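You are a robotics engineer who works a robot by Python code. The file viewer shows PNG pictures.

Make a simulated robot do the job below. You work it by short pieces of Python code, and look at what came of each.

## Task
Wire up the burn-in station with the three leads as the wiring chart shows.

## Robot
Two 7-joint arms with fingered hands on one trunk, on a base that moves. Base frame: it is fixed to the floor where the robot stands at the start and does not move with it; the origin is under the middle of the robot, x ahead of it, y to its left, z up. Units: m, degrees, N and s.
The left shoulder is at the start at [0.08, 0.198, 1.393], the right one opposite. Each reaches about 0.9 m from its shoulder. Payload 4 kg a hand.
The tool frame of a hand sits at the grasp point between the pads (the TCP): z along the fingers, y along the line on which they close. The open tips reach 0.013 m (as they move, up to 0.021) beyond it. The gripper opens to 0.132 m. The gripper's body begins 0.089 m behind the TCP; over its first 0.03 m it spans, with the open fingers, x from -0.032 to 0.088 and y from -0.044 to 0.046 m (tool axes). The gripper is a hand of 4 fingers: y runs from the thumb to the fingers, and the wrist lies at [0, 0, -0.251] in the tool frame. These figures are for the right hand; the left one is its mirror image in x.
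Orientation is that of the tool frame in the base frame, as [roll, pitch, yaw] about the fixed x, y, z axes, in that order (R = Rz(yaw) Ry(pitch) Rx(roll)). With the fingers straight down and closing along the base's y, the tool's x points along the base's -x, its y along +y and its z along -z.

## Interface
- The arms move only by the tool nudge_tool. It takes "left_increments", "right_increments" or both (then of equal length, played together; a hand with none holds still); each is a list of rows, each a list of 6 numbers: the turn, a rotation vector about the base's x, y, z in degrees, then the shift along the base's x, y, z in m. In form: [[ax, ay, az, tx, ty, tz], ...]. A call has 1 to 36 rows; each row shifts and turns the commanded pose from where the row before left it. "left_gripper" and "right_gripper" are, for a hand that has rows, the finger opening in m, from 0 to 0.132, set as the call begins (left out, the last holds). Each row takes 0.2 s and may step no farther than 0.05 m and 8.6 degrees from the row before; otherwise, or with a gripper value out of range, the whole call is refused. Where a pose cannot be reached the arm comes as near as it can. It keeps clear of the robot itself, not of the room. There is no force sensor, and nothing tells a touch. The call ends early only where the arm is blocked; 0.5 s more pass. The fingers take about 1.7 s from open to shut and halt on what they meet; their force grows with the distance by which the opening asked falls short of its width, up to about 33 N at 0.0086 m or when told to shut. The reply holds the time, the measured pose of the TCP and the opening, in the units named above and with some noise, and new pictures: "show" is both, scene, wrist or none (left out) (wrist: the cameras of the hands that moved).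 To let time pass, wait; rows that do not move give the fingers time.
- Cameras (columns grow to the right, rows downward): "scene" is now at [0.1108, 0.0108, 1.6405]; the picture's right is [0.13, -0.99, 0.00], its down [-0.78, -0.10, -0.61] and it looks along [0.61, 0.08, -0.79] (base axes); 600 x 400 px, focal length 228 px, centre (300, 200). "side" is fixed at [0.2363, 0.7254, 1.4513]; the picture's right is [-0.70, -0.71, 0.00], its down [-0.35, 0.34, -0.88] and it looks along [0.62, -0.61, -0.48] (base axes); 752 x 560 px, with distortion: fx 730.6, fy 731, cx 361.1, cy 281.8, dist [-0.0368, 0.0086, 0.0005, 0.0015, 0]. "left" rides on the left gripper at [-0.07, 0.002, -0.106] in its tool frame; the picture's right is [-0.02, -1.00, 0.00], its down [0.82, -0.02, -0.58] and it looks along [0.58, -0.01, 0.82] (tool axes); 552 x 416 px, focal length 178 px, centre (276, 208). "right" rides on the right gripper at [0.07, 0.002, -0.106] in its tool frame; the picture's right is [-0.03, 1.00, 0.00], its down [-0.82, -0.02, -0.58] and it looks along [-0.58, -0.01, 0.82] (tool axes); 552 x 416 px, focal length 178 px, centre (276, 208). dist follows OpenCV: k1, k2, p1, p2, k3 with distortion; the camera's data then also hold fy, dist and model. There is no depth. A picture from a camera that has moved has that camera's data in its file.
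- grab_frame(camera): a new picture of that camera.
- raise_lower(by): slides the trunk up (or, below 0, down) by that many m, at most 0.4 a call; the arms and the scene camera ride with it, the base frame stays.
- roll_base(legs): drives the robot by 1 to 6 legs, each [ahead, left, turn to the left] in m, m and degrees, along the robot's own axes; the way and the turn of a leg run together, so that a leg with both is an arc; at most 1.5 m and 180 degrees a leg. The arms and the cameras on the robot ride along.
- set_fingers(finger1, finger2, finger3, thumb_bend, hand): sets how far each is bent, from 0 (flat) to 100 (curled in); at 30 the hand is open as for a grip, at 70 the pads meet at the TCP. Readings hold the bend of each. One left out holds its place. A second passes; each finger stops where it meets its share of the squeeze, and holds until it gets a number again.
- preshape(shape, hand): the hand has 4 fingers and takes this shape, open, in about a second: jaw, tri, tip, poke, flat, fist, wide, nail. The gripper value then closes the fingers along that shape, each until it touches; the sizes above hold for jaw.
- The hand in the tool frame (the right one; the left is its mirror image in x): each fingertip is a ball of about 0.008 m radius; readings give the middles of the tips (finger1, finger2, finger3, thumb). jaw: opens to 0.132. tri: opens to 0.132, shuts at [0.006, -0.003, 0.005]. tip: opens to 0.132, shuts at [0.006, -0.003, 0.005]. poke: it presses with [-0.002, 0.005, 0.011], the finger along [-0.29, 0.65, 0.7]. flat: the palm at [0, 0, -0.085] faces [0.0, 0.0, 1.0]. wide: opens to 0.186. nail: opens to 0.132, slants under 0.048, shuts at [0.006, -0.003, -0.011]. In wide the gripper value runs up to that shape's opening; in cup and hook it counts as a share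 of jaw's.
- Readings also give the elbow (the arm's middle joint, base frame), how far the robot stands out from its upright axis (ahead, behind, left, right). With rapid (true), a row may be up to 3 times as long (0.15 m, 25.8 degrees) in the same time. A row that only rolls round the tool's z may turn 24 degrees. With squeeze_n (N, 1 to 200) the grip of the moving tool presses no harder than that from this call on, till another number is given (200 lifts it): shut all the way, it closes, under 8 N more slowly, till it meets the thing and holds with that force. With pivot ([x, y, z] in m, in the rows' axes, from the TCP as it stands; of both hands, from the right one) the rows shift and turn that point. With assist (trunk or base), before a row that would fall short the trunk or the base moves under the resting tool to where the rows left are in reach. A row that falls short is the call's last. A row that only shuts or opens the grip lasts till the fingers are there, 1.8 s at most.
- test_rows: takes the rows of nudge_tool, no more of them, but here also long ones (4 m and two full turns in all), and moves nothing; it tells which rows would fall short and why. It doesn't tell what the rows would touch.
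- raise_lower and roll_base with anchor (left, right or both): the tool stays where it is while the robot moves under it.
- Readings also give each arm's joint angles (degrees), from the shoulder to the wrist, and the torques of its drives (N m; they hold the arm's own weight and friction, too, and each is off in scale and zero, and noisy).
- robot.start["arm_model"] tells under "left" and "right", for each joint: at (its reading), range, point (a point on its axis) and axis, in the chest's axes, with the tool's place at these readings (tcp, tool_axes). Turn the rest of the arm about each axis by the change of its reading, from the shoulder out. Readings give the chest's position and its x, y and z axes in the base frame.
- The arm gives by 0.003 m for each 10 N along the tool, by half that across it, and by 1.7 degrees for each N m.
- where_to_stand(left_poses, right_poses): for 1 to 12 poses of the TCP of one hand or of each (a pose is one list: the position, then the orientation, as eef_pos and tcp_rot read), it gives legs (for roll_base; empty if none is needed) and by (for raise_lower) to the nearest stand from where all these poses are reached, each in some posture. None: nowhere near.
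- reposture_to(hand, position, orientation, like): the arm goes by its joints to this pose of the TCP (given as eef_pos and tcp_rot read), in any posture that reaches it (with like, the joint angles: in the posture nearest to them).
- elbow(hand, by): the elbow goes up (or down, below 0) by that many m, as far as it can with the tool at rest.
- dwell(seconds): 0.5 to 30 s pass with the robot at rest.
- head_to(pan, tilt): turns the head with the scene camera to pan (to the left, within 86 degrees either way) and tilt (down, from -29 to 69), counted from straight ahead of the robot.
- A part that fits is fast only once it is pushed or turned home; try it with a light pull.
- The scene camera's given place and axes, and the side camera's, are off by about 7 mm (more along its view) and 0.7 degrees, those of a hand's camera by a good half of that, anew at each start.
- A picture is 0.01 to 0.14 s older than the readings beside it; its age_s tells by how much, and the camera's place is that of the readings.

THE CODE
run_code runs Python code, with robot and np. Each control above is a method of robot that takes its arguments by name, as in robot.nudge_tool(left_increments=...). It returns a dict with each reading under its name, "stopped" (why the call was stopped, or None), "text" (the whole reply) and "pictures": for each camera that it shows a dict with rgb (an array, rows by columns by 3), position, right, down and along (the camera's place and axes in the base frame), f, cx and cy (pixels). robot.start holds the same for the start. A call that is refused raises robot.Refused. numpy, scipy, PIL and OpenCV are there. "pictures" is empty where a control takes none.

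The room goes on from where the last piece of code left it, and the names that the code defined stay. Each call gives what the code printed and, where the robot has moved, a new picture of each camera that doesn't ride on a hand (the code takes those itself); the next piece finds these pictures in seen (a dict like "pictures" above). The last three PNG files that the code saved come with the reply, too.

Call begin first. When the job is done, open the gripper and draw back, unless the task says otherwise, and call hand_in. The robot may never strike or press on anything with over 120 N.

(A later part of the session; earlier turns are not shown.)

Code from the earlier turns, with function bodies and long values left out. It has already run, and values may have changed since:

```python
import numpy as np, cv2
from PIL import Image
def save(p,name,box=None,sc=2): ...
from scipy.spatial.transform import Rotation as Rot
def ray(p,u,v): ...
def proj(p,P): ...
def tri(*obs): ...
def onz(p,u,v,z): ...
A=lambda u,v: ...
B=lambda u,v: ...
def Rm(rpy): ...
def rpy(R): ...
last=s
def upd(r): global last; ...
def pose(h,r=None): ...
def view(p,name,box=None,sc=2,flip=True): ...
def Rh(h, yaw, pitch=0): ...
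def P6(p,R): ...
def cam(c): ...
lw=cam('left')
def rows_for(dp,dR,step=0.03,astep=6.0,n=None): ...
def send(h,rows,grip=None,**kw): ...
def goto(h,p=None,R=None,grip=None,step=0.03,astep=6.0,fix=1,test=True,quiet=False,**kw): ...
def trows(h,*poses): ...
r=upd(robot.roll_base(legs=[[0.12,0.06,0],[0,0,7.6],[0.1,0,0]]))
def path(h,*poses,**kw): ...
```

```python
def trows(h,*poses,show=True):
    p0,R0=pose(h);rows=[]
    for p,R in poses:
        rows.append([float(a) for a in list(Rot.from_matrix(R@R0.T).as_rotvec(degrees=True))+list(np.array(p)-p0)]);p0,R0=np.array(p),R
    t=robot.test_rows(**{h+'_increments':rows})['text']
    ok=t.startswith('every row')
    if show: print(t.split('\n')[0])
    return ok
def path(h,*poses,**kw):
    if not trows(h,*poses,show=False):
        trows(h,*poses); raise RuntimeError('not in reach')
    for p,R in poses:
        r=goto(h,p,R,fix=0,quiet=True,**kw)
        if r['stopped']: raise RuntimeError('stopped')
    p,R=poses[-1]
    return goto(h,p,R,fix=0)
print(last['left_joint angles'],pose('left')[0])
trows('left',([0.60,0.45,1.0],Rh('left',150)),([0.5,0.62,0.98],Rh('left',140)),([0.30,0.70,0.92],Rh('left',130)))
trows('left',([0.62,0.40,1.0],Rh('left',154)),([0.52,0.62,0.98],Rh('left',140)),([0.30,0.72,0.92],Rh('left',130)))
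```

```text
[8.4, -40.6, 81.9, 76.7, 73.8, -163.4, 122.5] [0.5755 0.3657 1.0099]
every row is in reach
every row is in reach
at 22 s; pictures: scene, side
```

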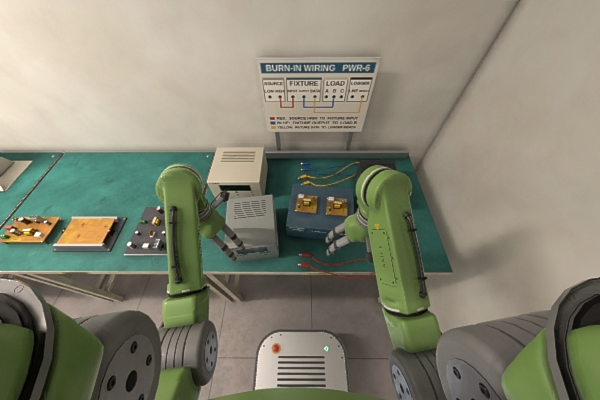

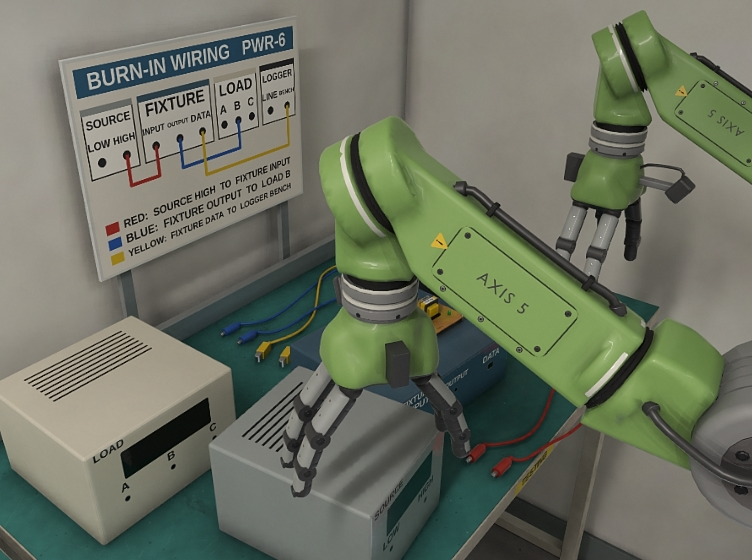

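```python
path('left',([0.62,0.40,1.0],Rh('left',154)),([0.52,0.62,0.98],Rh('left',140)),([0.30,0.72,0.92],Rh('left',130)))
path('right',([0.60,0.0,0.97],Rh('right',50)),([0.62,0.09,0.88],Rh('right',97)),grip=0.05)
v1=cam('right');view(v1,'a.png')
```

```text
left at [0.3011 0.7205 0.9208] err [1.1 0.5 0.8] ang 0.32 q [78.5, -0.6, 43.5, 64.0, 50.6, -135.6, 4.6] w 0.132 elb [0.2795, 0.4156, 1.1186]
right at [0.6178 0.088  0.8807] err [-2.2 -2.   0.7] ang 0.37 q [-26.6, -26.3, 60.5, 64.5, 137.9, 122.3, -15.3] w 0.0501 elb [0.3641, -0.0895, 1.1255]
at 34 s; pictures: scene, side, a.png
```

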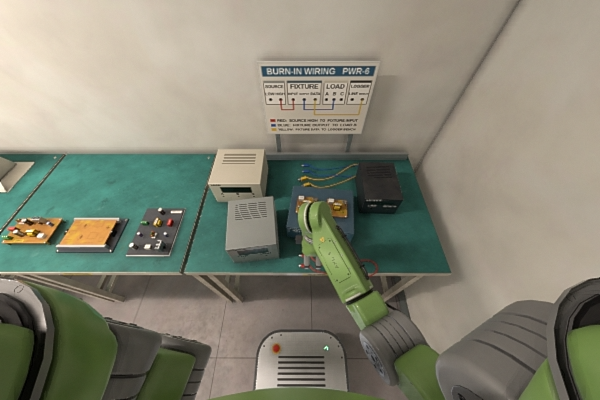

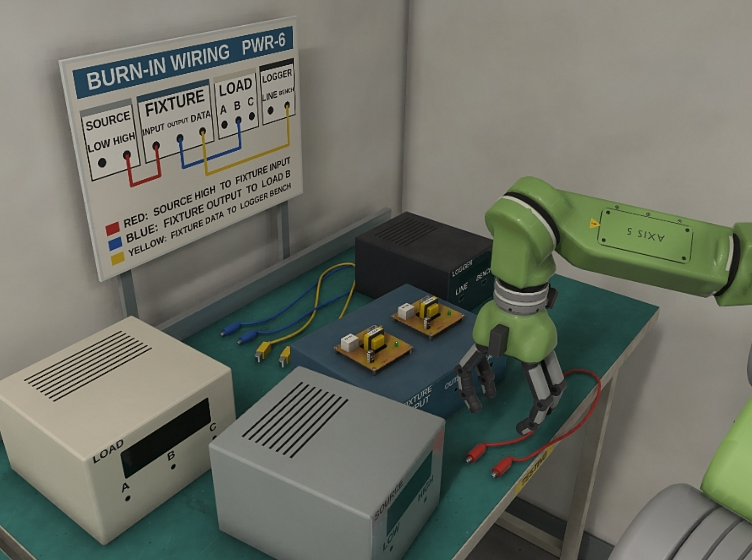

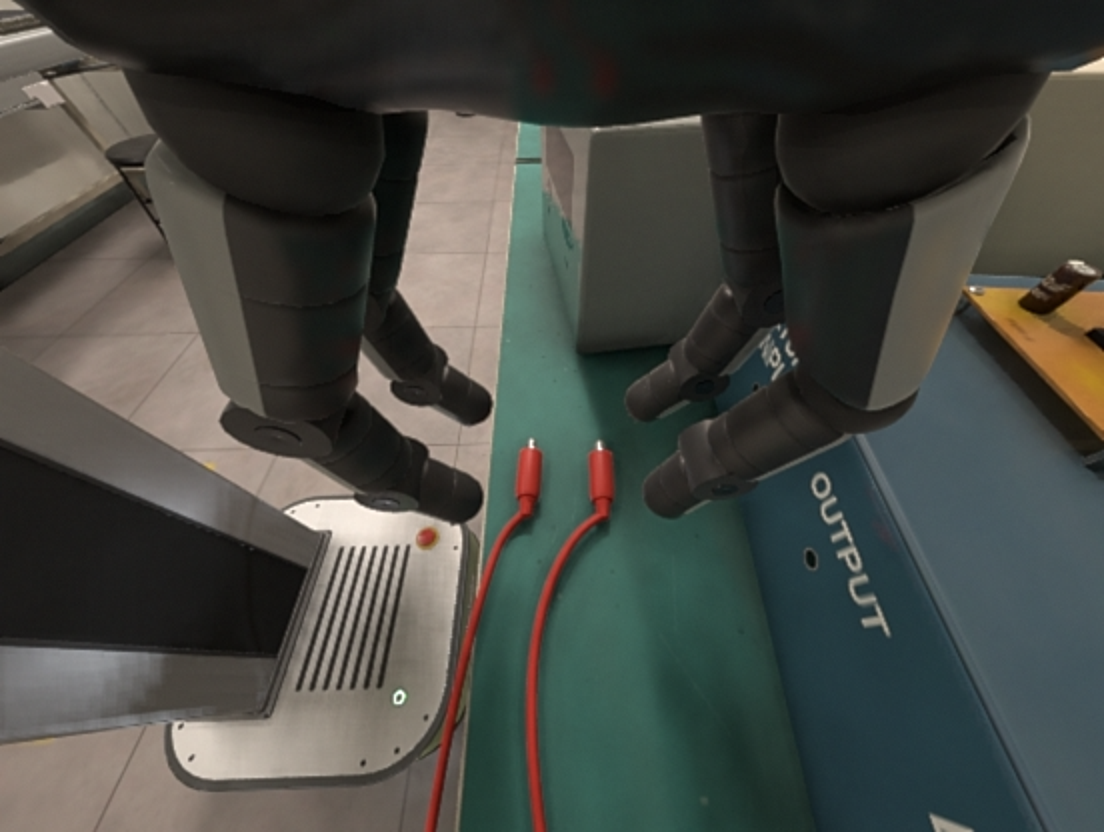

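```python
V={}
def snap(h,name=None,n=3):
    ps=[cam(h) for i in range(n)]
    p=dict(ps[-1]);p['rgb']=np.mean([q['rgb'] for q in ps],0).round().astype(np.uint8)
    for k in ['position','right','down','along']: p[k]=np.mean([q[k] for q in ps],0)
    p['h']=h
    if h in('left','right'): p['tcp']=pose(h); p['tips']=np.array(last[h+'_fingertips'])
    p['base']=last['robot x, y, heading']
    if name: V[name]=p
    return p
path('right',([0.625,0.12,0.83],Rh('right',97)),grip=0.07)
view(snap('right','r2'),'a.png')
path('right',([0.625,0.11,0.86],Rh('right',50)),([0.66,0.11,0.84],Rh('right',5)))
view(snap('right','r3'),'b.png')
path('right',([0.66,0.04,0.85],Rh('right',5,35)),grip=0.12)
view(snap('right','r4'),'c.png')
```

```text
right at [0.6248 0.1223 0.8282] err [-0.2  2.3 -1.8] ang 0.42 q [-30.4, -16.0, 49.2, 58.3, 143.6, 111.4, -5.0] w 0.0692 elb [0.3844, -0.0652, 1.1106]
right at [0.6601 0.1096 0.8396] err [ 0.1 -0.4 -0.4] ang 0.37 q [-25.7, -7.7, 38.5, 64.5, 141.1, 116.8, 79.3] w 0.0693 elb [0.4039, -0.0645, 1.0991]
right at [0.659  0.0408 0.8498] err [-1.   0.8 -0.2] ang 0.19 q [-28.3, -34.1, 30.5, 95.3, 140.4, 72.8, 105.0] w 0.1198 elb [0.2655, -0.1523, 1.0816]
at 44 s; pictures: scene, side, a.png, b.png, c.png
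```

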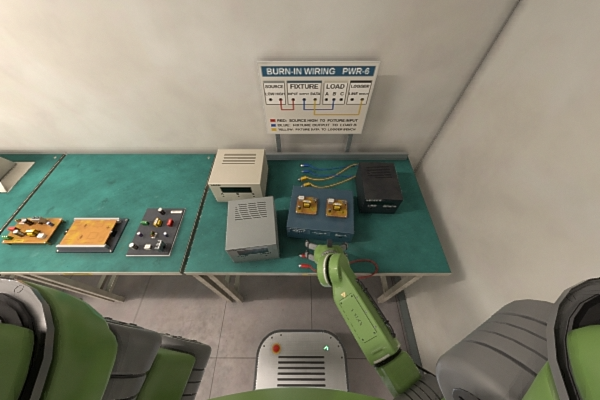

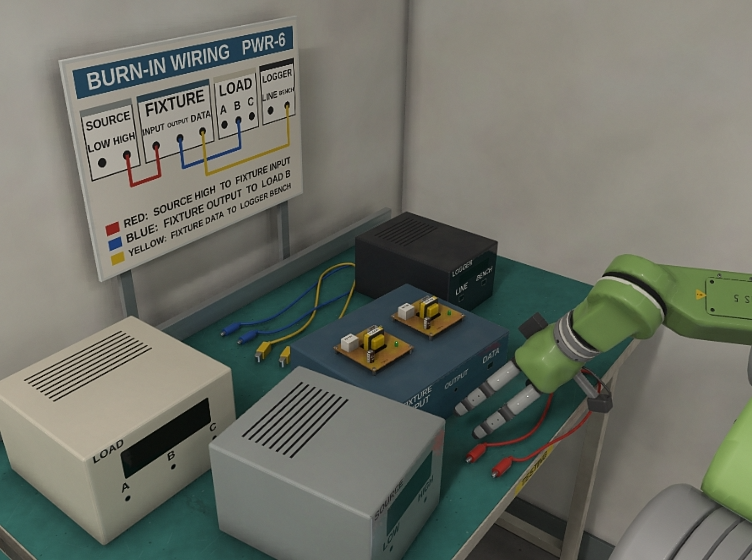

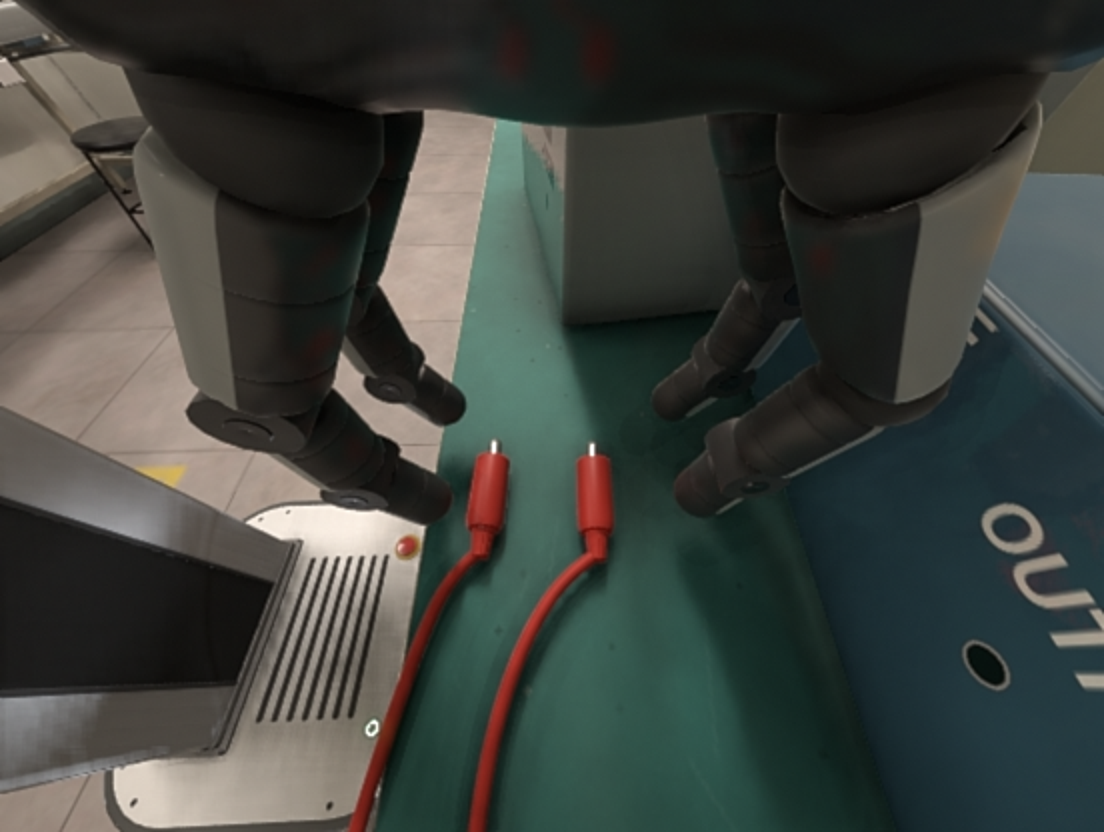

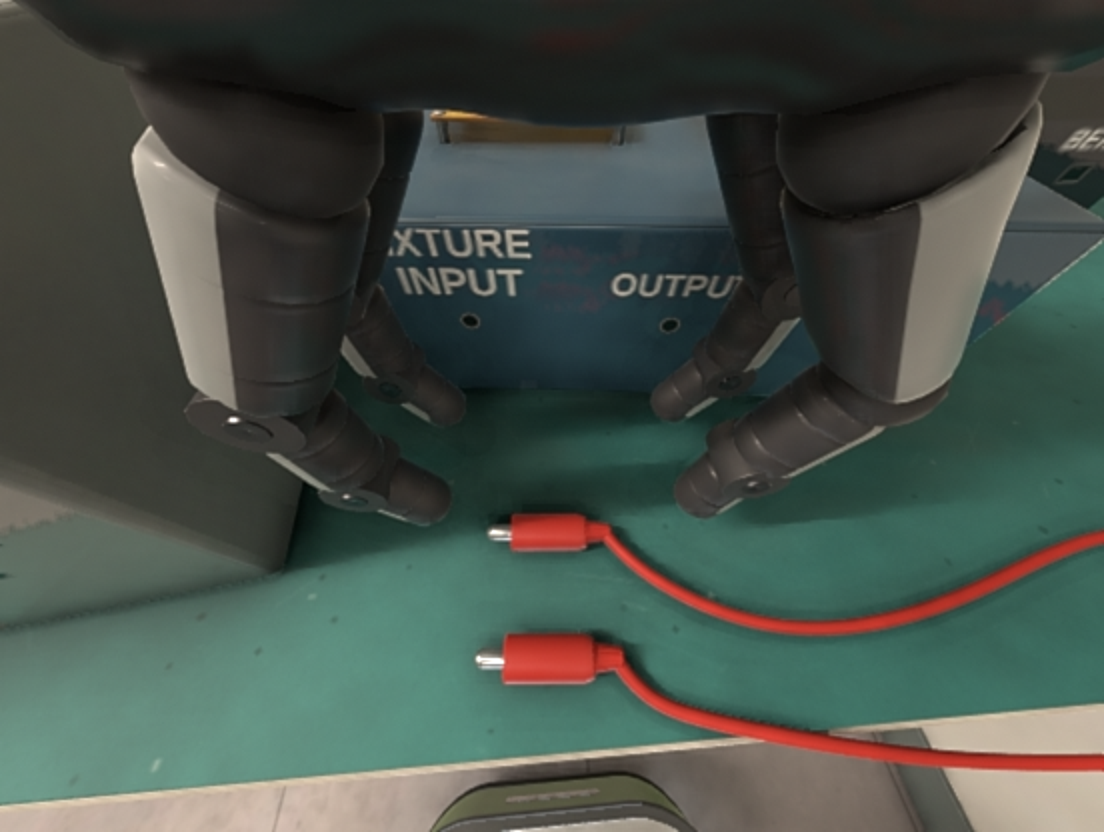

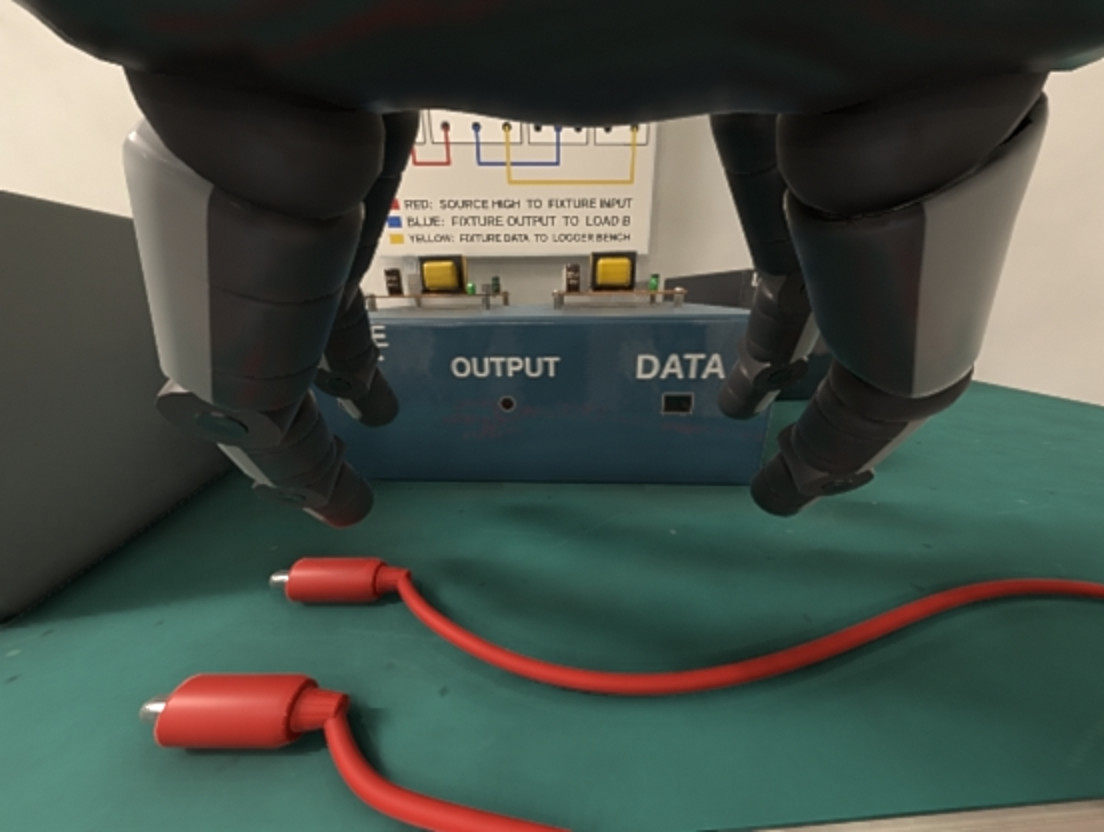

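```python
V['r1']=v1;v1['h']='right'
path('right',([0.66,0.10,0.85],Rh('right',30,30)),grip=0.07)
view(snap('right','r5'),'a.png')
path('right',([0.58,0.11,0.86],Rh('right',16,15)),([0.54,0.14,0.86],Rh('right',16,15)),([0.555,0.23,0.845],Rh('right',16,15)))
view(snap('right','r6'),'b.png')
path('right',([0.55,0.20,0.86],Rh('right',50,25)))
view(snap('right','r7'),'c.png')
```

```text
right at [0.6612 0.1006 0.8482] err [ 1.2  0.6 -1.8] ang 0.14 q [-25.8, -29.3, 33.8, 89.6, 157.0, 75.8, 72.5] w 0.0699 elb [0.292, -0.131, 1.0791]
right at [0.5536 0.2293 0.8464] err [-1.4 -0.7  1.4] ang 0.59 q [-54.7, -13.4, 35.0, 74.8, 137.2, 103.6, 103.7] w 0.0699 elb [0.3486, -0.0639, 1.0891]
right at [0.5492 0.2005 0.8606] err [-0.8  0.5  0.6] ang 0.21 q [-48.0, -29.3, 35.7, 90.5, 152.8, 85.5, 71.2] w 0.0699 elb [0.3042, -0.1325, 1.0872]
at 52 s; pictures: scene, side, a.png, b.png, c.png
```

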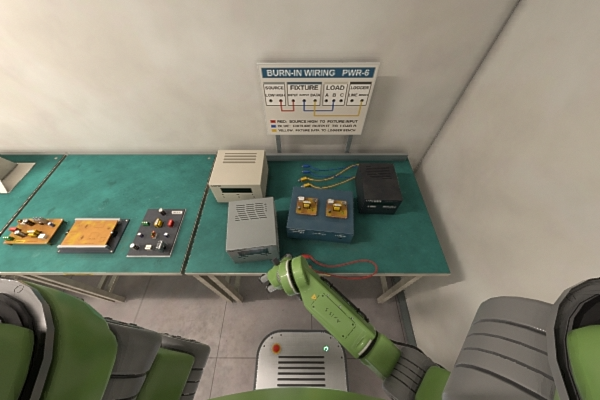

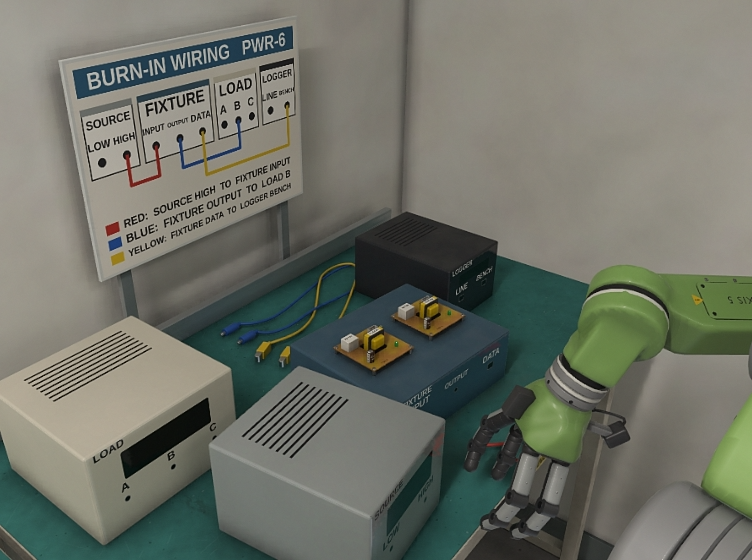

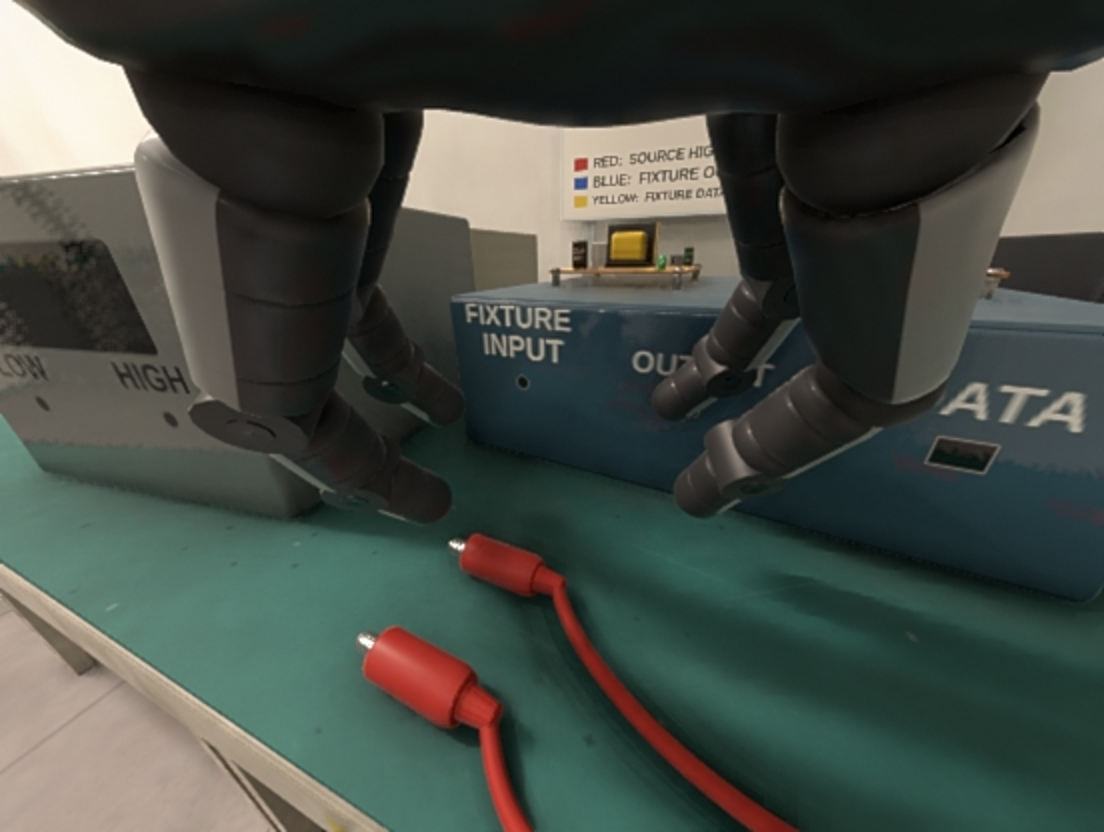

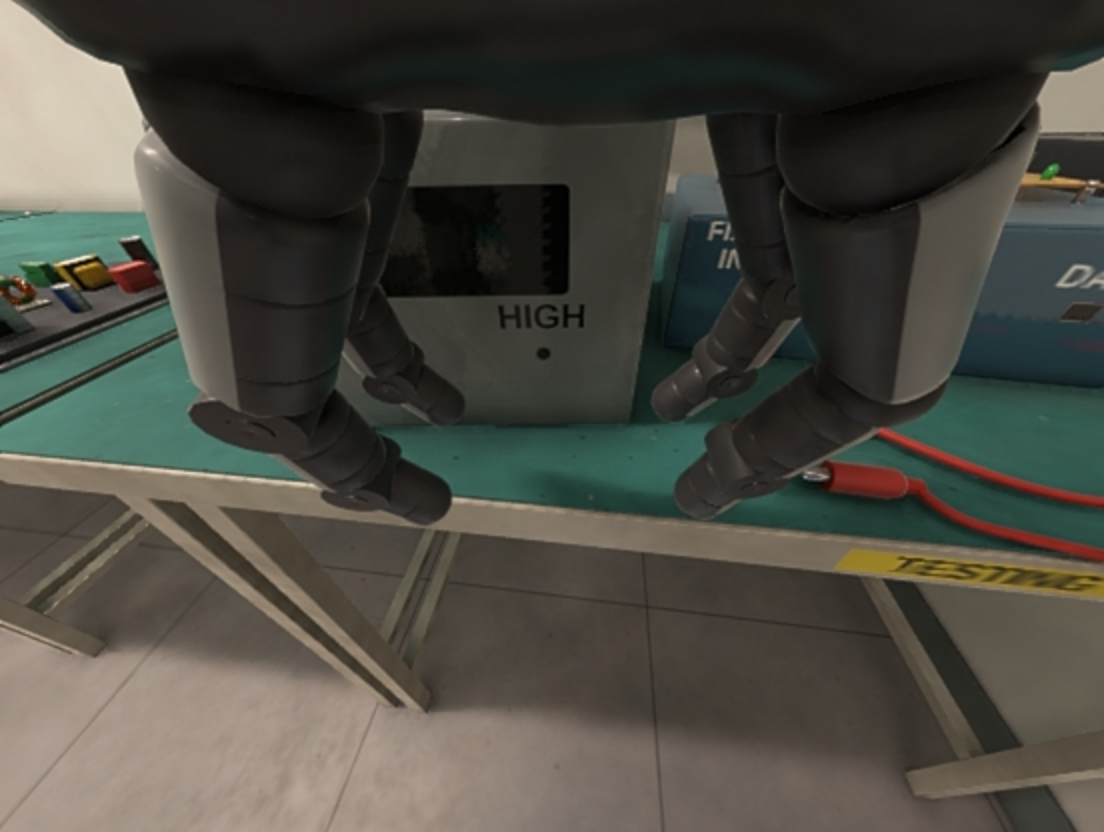

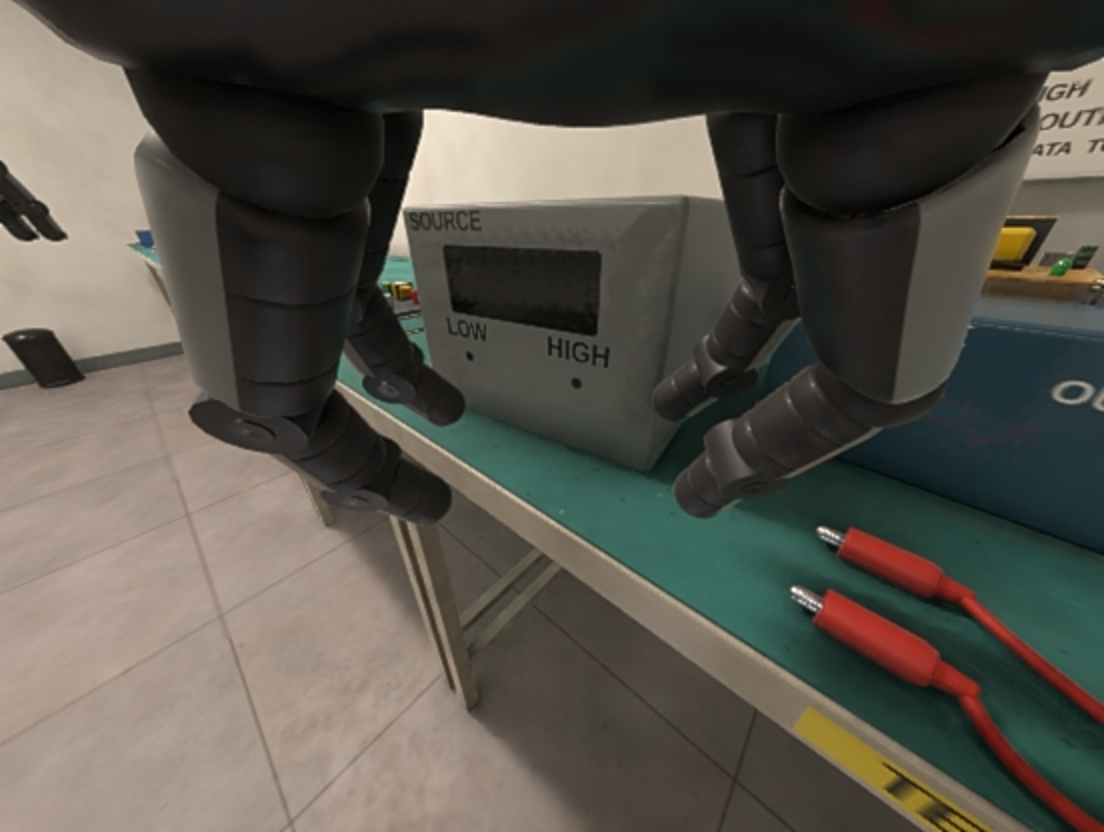

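```python
from scipy.optimize import least_squares
def F(x,y): return (552-x/2,416-y/2)
def refine(p,u,v,rad=4,dark=True):
    g=p['rgb'].astype(float).mean(2)
    for it in range(3):
        x0,y0=int(u-rad-1),int(v-rad-1);w=g[y0:y0+2*rad+3,x0:x0+2*rad+3]
        yy,xx=np.mgrid[y0:y0+w.shape[0],x0:x0+w.shape[1]]+0.5
        m=np.hypot(xx-u,yy-v)<=rad
        if not dark: w=-w
        lo=w[m].min();hi=np.percentile(w[m],80)
        k=np.clip(((lo+hi)/2+ (hi-lo)*0.2-w),0,(hi-lo)*0.45)*m
        u,v=(k*xx).sum()/k.sum(),(k*yy).sum()/k.sum()
    return u,v
OBS=[]
raw={'r1':{'OUTPUT':(811,559),'sp':(535,353)},'r2':{'OUTPUT':(987,665),'sp':(533,347)},
'r3':{'INPUT':(470,320),'OUTPUT':(669,325),'sp':(156,766)},'r4':{'OUTPUT':(507,403),'DATA':(677,403)},
'r5':{'INPUT':(522,381),'DATA':(962,455),'HIGH':(170,419),'LOW':(42,403),'sp':(111,607)},'r6':{'HIGH':(543,353),'DATA':(1080,312),'sp':(591,497)},
'r7':{'HIGH':(576,383),'LOW':(470,356),'sp':(562,511)}}
for vn,d in raw.items():
    for k,xy in d.items():
        u,v=F(*xy)
        if k=='sp': u2,v2=refine(V[vn],u,v,3,False)
        elif k=='DATA' or vn=='r2': u2,v2=u,v
        else: u2,v2=refine(V[vn],u,v,5)
        OBS.append((vn,k,u2,v2)); 
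        if np.hypot(u2-u,v2-v)>0.7: print(vn,k,u2-u,v2-v)
CAL={'right':np.zeros(6),'left':np.zeros(6),'side':np.zeros(6),'scene':np.zeros(6)}
def cor(p,c=None,extra=None):
    c=CAL[p['h']] if c is None else c
    if extra is not None: c=c+extra
    Rc=np.stack([p['right'],p['down'],p['along']],1)
    q=dict(p);q['position']=p['position']+Rc@c[:3]
    R2=Rc@Rot.from_rotvec(c[3:]).as_matrix()
    q['right'],q['down'],q['along']=R2.T
    return q
def BA(OBS,cams=('right',),show=True,spos=0.0003,srot=0.001):
    names=sorted({o[1] for o in OBS});views=sorted({o[0] for o in OBS})
    X0=[tri(*[(cor(V[o[0]]),o[2],o[3]) for o in OBS if o[1]==n])[0] for n in names]
    nc=6*len(cams);nv=6*len(views)
    def un(x):
        C=dict(CAL);C.update({c:x[6*i:6*i+6] for i,c in enumerate(cams)})
        E={v:x[nc+6*i:nc+6*i+6] for i,v in enumerate(views)}
        X={n:x[nc+nv+3*i:nc+nv+3*i+3] for i,n in enumerate(names)}
        return C,E,X
    def res(x):
        C,E,X=un(x);cv={v:cor(V[v],C[V[v]['h']],E[v]) for v in views}
        r=[(proj(cv[o[0]],X[o[1]])-[o[2],o[3]])/(o[4] if len(o)>4 else 0.4) for o in OBS]
        for c in cams: r.append(C[c]/(np.array([.003]*3+[.006]*3) if c in('left','right') else np.array([.006]*3+[.012]*3)))
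        for v in views: r.append(E[v]/np.array([spos]*3+[srot]*3))
        return np.concatenate(r)
    x0=np.concatenate([CAL[c] for c in cams]+[np.zeros(nv)]+X0)
    so=least_squares(res,x0,x_scale=0.001,loss='soft_l1',f_scale=2)
    C,E,X=un(so.x);cov=np.linalg.inv(so.jac.T@so.jac);sd=np.sqrt(np.diag(cov))
    if show:
        for i,c in enumerate(cams): print(c,C[c][:3]*1000,np.degrees(C[c][3:]),'sd',sd[6*i:6*i+3]*1000,np.degrees(sd[6*i+3:6*i+6]))
        for i,n in enumerate(names): print(n,X[n],'sd',sd[nc+nv+3*i:nc+nv+3*i+3]*1000)
        for o in OBS:
            e=proj(cor(V[o[0]],C[V[o[0]]['h']]),X[o[1]])-[o[2],o[3]]
            if np.linalg.norm(e)>0.8: print('  res',o[0],o[1],e)
    return C,X
C,X=BA(OBS)
```

```text
r1 sp -0.11633663366336577 -3.1138613861385807
r2 sp 2.55145118733509 -3.2598944591029237
r5 INPUT -0.38006274158311726 -0.725160121748587
right [ 1.1657 -0.1854  6.6082] [-2.1025  0.5254  0.1013] sd [0.8974 1.3434 1.1253] [0.4212 0.2672 0.1798]
DATA [ 0.7143 -0.0129  0.8473] sd [2.5926 0.9475 1.5306]
HIGH [0.6073 0.2514 0.8488] sd [0.7789 0.8602 1.456 ]
INPUT [0.7108 0.1493 0.849 ] sd [1.4911 0.8892 1.5441]
LOW [0.5867 0.3302 0.8498] sd [1.0651 2.0856 1.7823]
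OUTPUT [0.7101 0.0687 0.8488] sd [0.799  0.677  1.4971]
sp [0.5692 0.221  0.8011] sd [0.6317 0.6938 1.2083]
  res r1 OUTPUT [-0.7869 -0.2278]
  res r1 sp [11.7859  5.4936]
  res r2 OUTPUT [1.4278 4.574 ]
  res r2 sp [26.3107 18.6793]
  res r3 INPUT [-0.8027  0.2264]
  res r3 OUTPUT [-0.7568 -1.3633]
  res r4 OUTPUT [1.357  0.1026]
  res r4 DATA [ 0.6984 -0.7401]
  res r5 DATA [0.0233 1.7728]
  res r5 HIGH [-2.726 -0.173]
  res r5 LOW [-3.0948 -0.0397]
  res r5 sp [-4.9657  0.3743]
  res r6 DATA [ 0.0521 -1.2992]
  res r7 HIGH [ 0.1625 -1.0206]
  res r7 LOW [-0.0194 -1.1877]
  res r7 sp [-0.559  -1.2724]
at 52 s; pictures: none, as the robot has not moved
```

```python
OBS=[o for o in OBS if not(o[1]=='sp' and o[0] in('r1','r2','r5'))]
C,X=BA(OBS)
for n in ['r2','r3','r4','r5','r6','r7']:
    p=V[n];t,R=p['tcp'];Rc=np.stack([p['right'],p['down'],p['along']],1)
    print(n,R.T@(p['position']-t),rpy(R.T@Rc),p['f'])
```

```text
right [2.1856 2.1859 8.9853] [-0.2875  0.1978 -0.1523] sd [0.7611 1.0259 0.9752] [0.2568 0.238  0.154 ]
DATA [ 0.7163 -0.0131  0.8446] sd [2.2612 0.8679 1.4006]
HIGH [0.6071 0.2516 0.8456] sd [0.7897 0.7297 1.4358]
INPUT [0.7098 0.1494 0.8454] sd [1.2673 0.7849 1.5077]
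LOW [0.5866 0.3294 0.8455] sd [1.1028 1.9148 1.733 ]
OUTPUT [0.7126 0.0686 0.8446] sd [0.7272 0.5468 1.3586]
sp [0.5678 0.2205 0.8003] sd [0.6107 0.5903 1.1346]
  res r1 OUTPUT [-1.3981 -0.5915]
  res r2 OUTPUT [2.3112 0.8145]
  res r3 OUTPUT [-0.9158  0.0253]
  res r3 sp [-1.1043 -0.044 ]
  res r4 OUTPUT [0.8152 0.1362]
r2 [ 0.0702  0.0008 -0.1062] [-35.3497  -0.1062  91.3251] 177.5
r3 [ 0.0697  0.003  -0.1065] [-35.1831   0.0187  91.3169] 177.5
r4 [ 0.0698  0.0001 -0.1061] [-35.2815   0.1306  91.4386] 177.5
r5 [ 0.0692  0.0036 -0.1069] [-35.2269  -0.0104  91.5578] 177.5
r6 [ 0.0692  0.0031 -0.1048] [-35.4272  -0.0078  91.2611] 177.5
r7 [ 0.0696  0.002  -0.1062] [-35.2524   0.0509  91.4959] 177.5
at 52 s; pictures: none, as the robot has not moved
```

```python
import time
goto('right',[0.55,0.17,0.86],Rh('right',50,25),fix=0)
for i in range(10):
    g=robot.grab_frame(camera='right');p=g['pictures']['right'];print(g['taken'],p['position'],p['along'],p['age_s'])
for i in range(6):
    r=upd(robot.dwell(seconds=0.5));print(r['clock'],r['right_eef_pos'],r['right_tcp_rot'],r['robot x, y, heading'],r['chest position'])
def overlay(p,name,pts=(),lines=(),circ=(),box=None,sc=2,flip=None):
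    im=p['rgb'];H,W=im.shape[:2]
    if flip is None: flip=p.get('h') in('left','right')
    if box is None: box=(0,0,W,H)
    x0,y0,x1,y1=[int(round(b)) for b in box]
    im=np.array(Image.fromarray(im).crop((x0,y0,x1,y1)).resize(((x1-x0)*sc,(y1-y0)*sc),Image.BICUBIC))
    T=lambda uv:(int(round(((uv[0]-x0)*sc-0.5)*16)),int(round(((uv[1]-y0)*sc-0.5)*16)))
    for P in pts: cv2.circle(im,T(proj(p,P)),32,(0,255,0),-1,cv2.LINE_AA,4)
    for L in lines:
        uv=proj(p,np.array(L))
        for a,b in zip(uv[:-1],uv[1:]): cv2.line(im,T(a),T(b),(0,255,255),1,cv2.LINE_AA,4)
    if flip: im=im[::-1,::-1].copy()
    if name: Image.fromarray(im).save(name)
    return im
def ring(c,n,r,k=40):
    n=np.array(n,float);n/=np.linalg.norm(n);a=np.cross(n,[0,0,1.] if abs(n[2])<0.9 else [1.,0,0]);a/=np.linalg.norm(a);b=np.cross(n,a)
    t=np.linspace(0,2*np.pi,k+1)[:,None]
    return np.array(c)+r*(np.cos(t)*a+np.sin(t)*b)
p=snap('right');t,R=p['tcp'];tips=[t+R@x for x in p['tips']]
ims=[]
for c in [np.zeros(6),C['right']]:
    q=cor(p,c)
    ims.append(overlay(q,None,lines=[ring(x,x-q['position'],0.008) for x in tips],box=(180,140,360,250),sc=6))
Image.fromarray(np.vstack(ims)).save('a.png')
```

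```text
right at [0.5503 0.1693 0.8578] err [ 0.3 -0.7 -2.2] ang 0.34 q [-44.1, -33.8, 35.5, 94.3, 154.9, 84.0, 67.7] w 0.0699 elb [0.2897, -0.1541, 1.0902]
 [0.4792 0.0891 0.9255] [ 0.573   0.6541 -0.4938] 0.05
 [0.4792 0.0891 0.9255] [ 0.573   0.6541 -0.4938] 0.05
 [0.4792 0.0891 0.9255] [ 0.573   0.6541 -0.4938] 0.05
 [0.4792 0.0891 0.9255] [ 0.573   0.6541 -0.4938] 0.05
 [0.4792 0.0891 0.9255] [ 0.573   0.6541 -0.4938] 0.05
 [0.4792 0.0891 0.9255] [ 0.573   0.6541 -0.4938] 0.05
 [0.4792 0.0891 0.9255] [ 0.573   0.6541 -0.4938] 0.05
 [0.4792 0.0891 0.9255] [ 0.573   0.6541 -0.4938] 0.05
 [0.4792 0.0891 0.9255] [ 0.573   0.6541 -0.4938] 0.05
 [0.4792 0.0891 0.9255] [ 0.573   0.6541 -0.4938] 0.05
54.2 [0.5504, 0.1695, 0.8578] [-179.9, 25.3, -130.1] [0.2144, 0.0711, 7.4] [0.2178, 0.0721, 1.3961]
54.7 [0.5504, 0.1696, 0.8578] [-179.9, 25.3, -130.1] [0.2144, 0.0711, 7.4] [0.2178, 0.0722, 1.3961]
55.2 [0.5504, 0.1695, 0.8578] [-179.9, 25.3, -130.1] [0.2144, 0.0711, 7.4] [0.2178, 0.0722, 1.3961]
55.8 [0.5504, 0.1695, 0.8578] [-179.9, 25.3, -130.1] [0.2144, 0.0711, 7.4] [0.2178, 0.0722, 1.3961]
56.3 [0.5504, 0.1695, 0.8578] [-179.9, 25.3, -130.1] [0.2144, 0.0711, 7.4] [0.2178, 0.0722, 1.3961]
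56.8 [0.5504, 0.1695, 0.8578] [-179.9, 25.3, -130.1] [0.2144, 0.0711, 7.4] [0.2178, 0.0722, 1.3961]
at 57 s; pictures: scene, side, a.png
```

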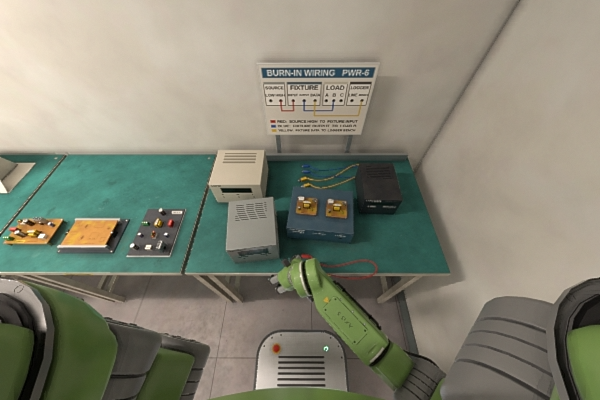

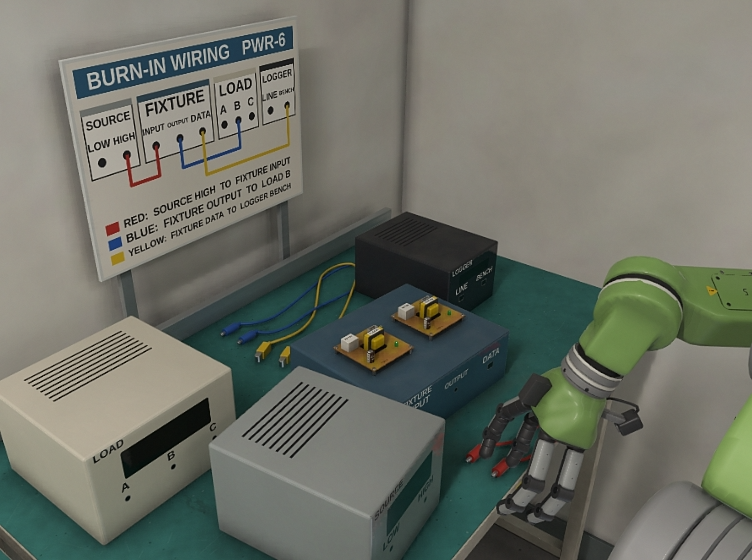

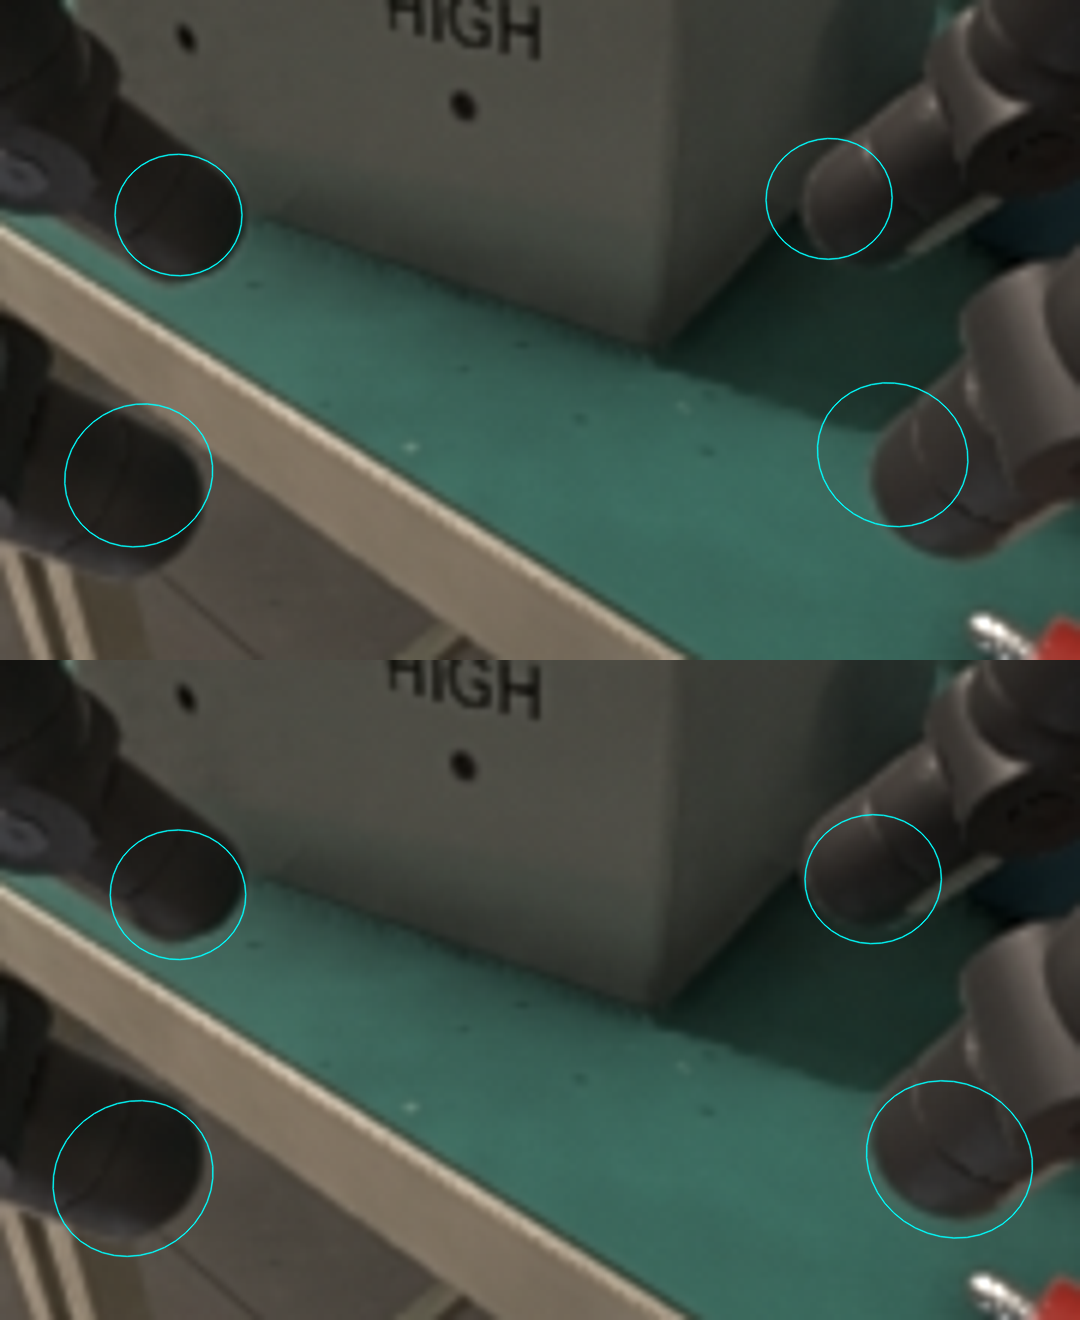

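```python
CAL['right']=C['right'].copy(); W=dict(X)
def snap(h,name=None,dw=0.5):
    if dw: upd(robot.dwell(seconds=dw))
    p=dict(cam(h));p['h']=h
    if h in('left','right'): p['tcp']=pose(h); p['tips']=np.array(last[h+'_fingertips'])
    p['base']=last['robot x, y, heading']
    if name: V[name]=p
    return p
seq=[('c1',[0.565,0.22,0.85],45,25,0.09),('c2',[0.565,0.26,0.84],16,0,0.09),('c3',[0.55,0.27,0.84],-5,40,0.09),('c4',[0.55,0.12,0.87],5,35,0.09),
('c5',[0.675,0.11,0.85],2,38,0.09),('c6',[0.68,0.105,0.835],2,0,0.07),('c7',[0.66,0.03,0.85],-30,20,0.09),('c8',[0.66,0.06,0.85],45,20,0.09),('c9',[0.63,0.10,0.86],97,0,0.07)]
for n,p,y,pt,g in seq:
    path('right',(p,Rh('right',y,pt)),grip=g);snap('right',n,1.0)
ims=[overlay(cor(V[n]),None,pts=[W[k] for k in W if (W[k]-V[n]['position'])@V[n]['along']>0.02],sc=1) for n,*_ in seq]
Image.fromarray(np.vstack([np.hstack(ims[i:i+3]) for i in(0,3,6)])).save('a.png')
```

```text
right at [0.5642 0.2195 0.8512] err [-0.8 -0.5  1.2] ang 0.32 q [-49.7, -23.5, 33.9, 85.5, 149.8, 84.6, 78.5] w 0.0869 elb [0.3196, -0.1165, 1.087]
right at [0.5662 0.2608 0.8403] err [1.2 0.8 0.3] ang 0.42 q [-49.3, 3.4, 31.6, 58.0, 142.7, 113.5, 93.2] w 0.0869 elb [0.3949, -0.0008, 1.112]
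right at [0.5508 0.2696 0.84  ] err [ 0.8 -0.4  0. ] ang 0.4 q [-73.0, 0.0, 23.3, 62.7, 108.3, 101.7, 147.4] w 0.0869 elb [0.3377, -0.0198, 1.0879]
right at [0.5505 0.1189 0.8703] err [ 0.5 -1.1  0.3] ang 0.14 q [-61.6, -35.5, 32.1, 97.7, 119.7, 94.8, 127.7] w 0.087 elb [0.2964, -0.1826, 1.0918]
right at [0.6748 0.1113 0.8496] err [-0.2  1.3 -0.4] ang 0.41 q [-40.4, -22.2, 27.4, 86.1, 128.7, 77.6, 120.4] w 0.087 elb [0.3165, -0.1225, 1.0757]
right at [0.6811 0.1029 0.8344] err [ 1.1 -2.1 -0.6] ang 0.14 q [-23.7, -2.8, 34.1, 61.7, 142.8, 113.3, 81.9] w 0.0693 elb [0.4177, -0.0598, 1.1066]
right at [0.6604 0.0303 0.8503] err [0.4 0.3 0.3] ang 0.32 q [-27.5, -20.8, 34.5, 83.8, 127.3, 108.3, 119.5] w 0.0899 elb [0.3343, -0.1063, 1.0831]
right at [0.6558 0.057  0.8495] err [-4.2 -3.  -0.5] ang 1.06 q [-14.3, -26.6, 36.1, 87.2, 159.9, 93.8, 39.5] w 0.0886 elb [0.3116, -0.1158, 1.0858]
right at [0.628  0.0994 0.8594] err [-2.  -0.6 -0.6] ang 0.37 q [-27.0, -17.2, 46.4, 68.6, 138.9, 120.6, -13.8] w 0.0705 elb [0.376, -0.0798, 1.1044]
at 91 s; pictures: scene, side, a.png
```

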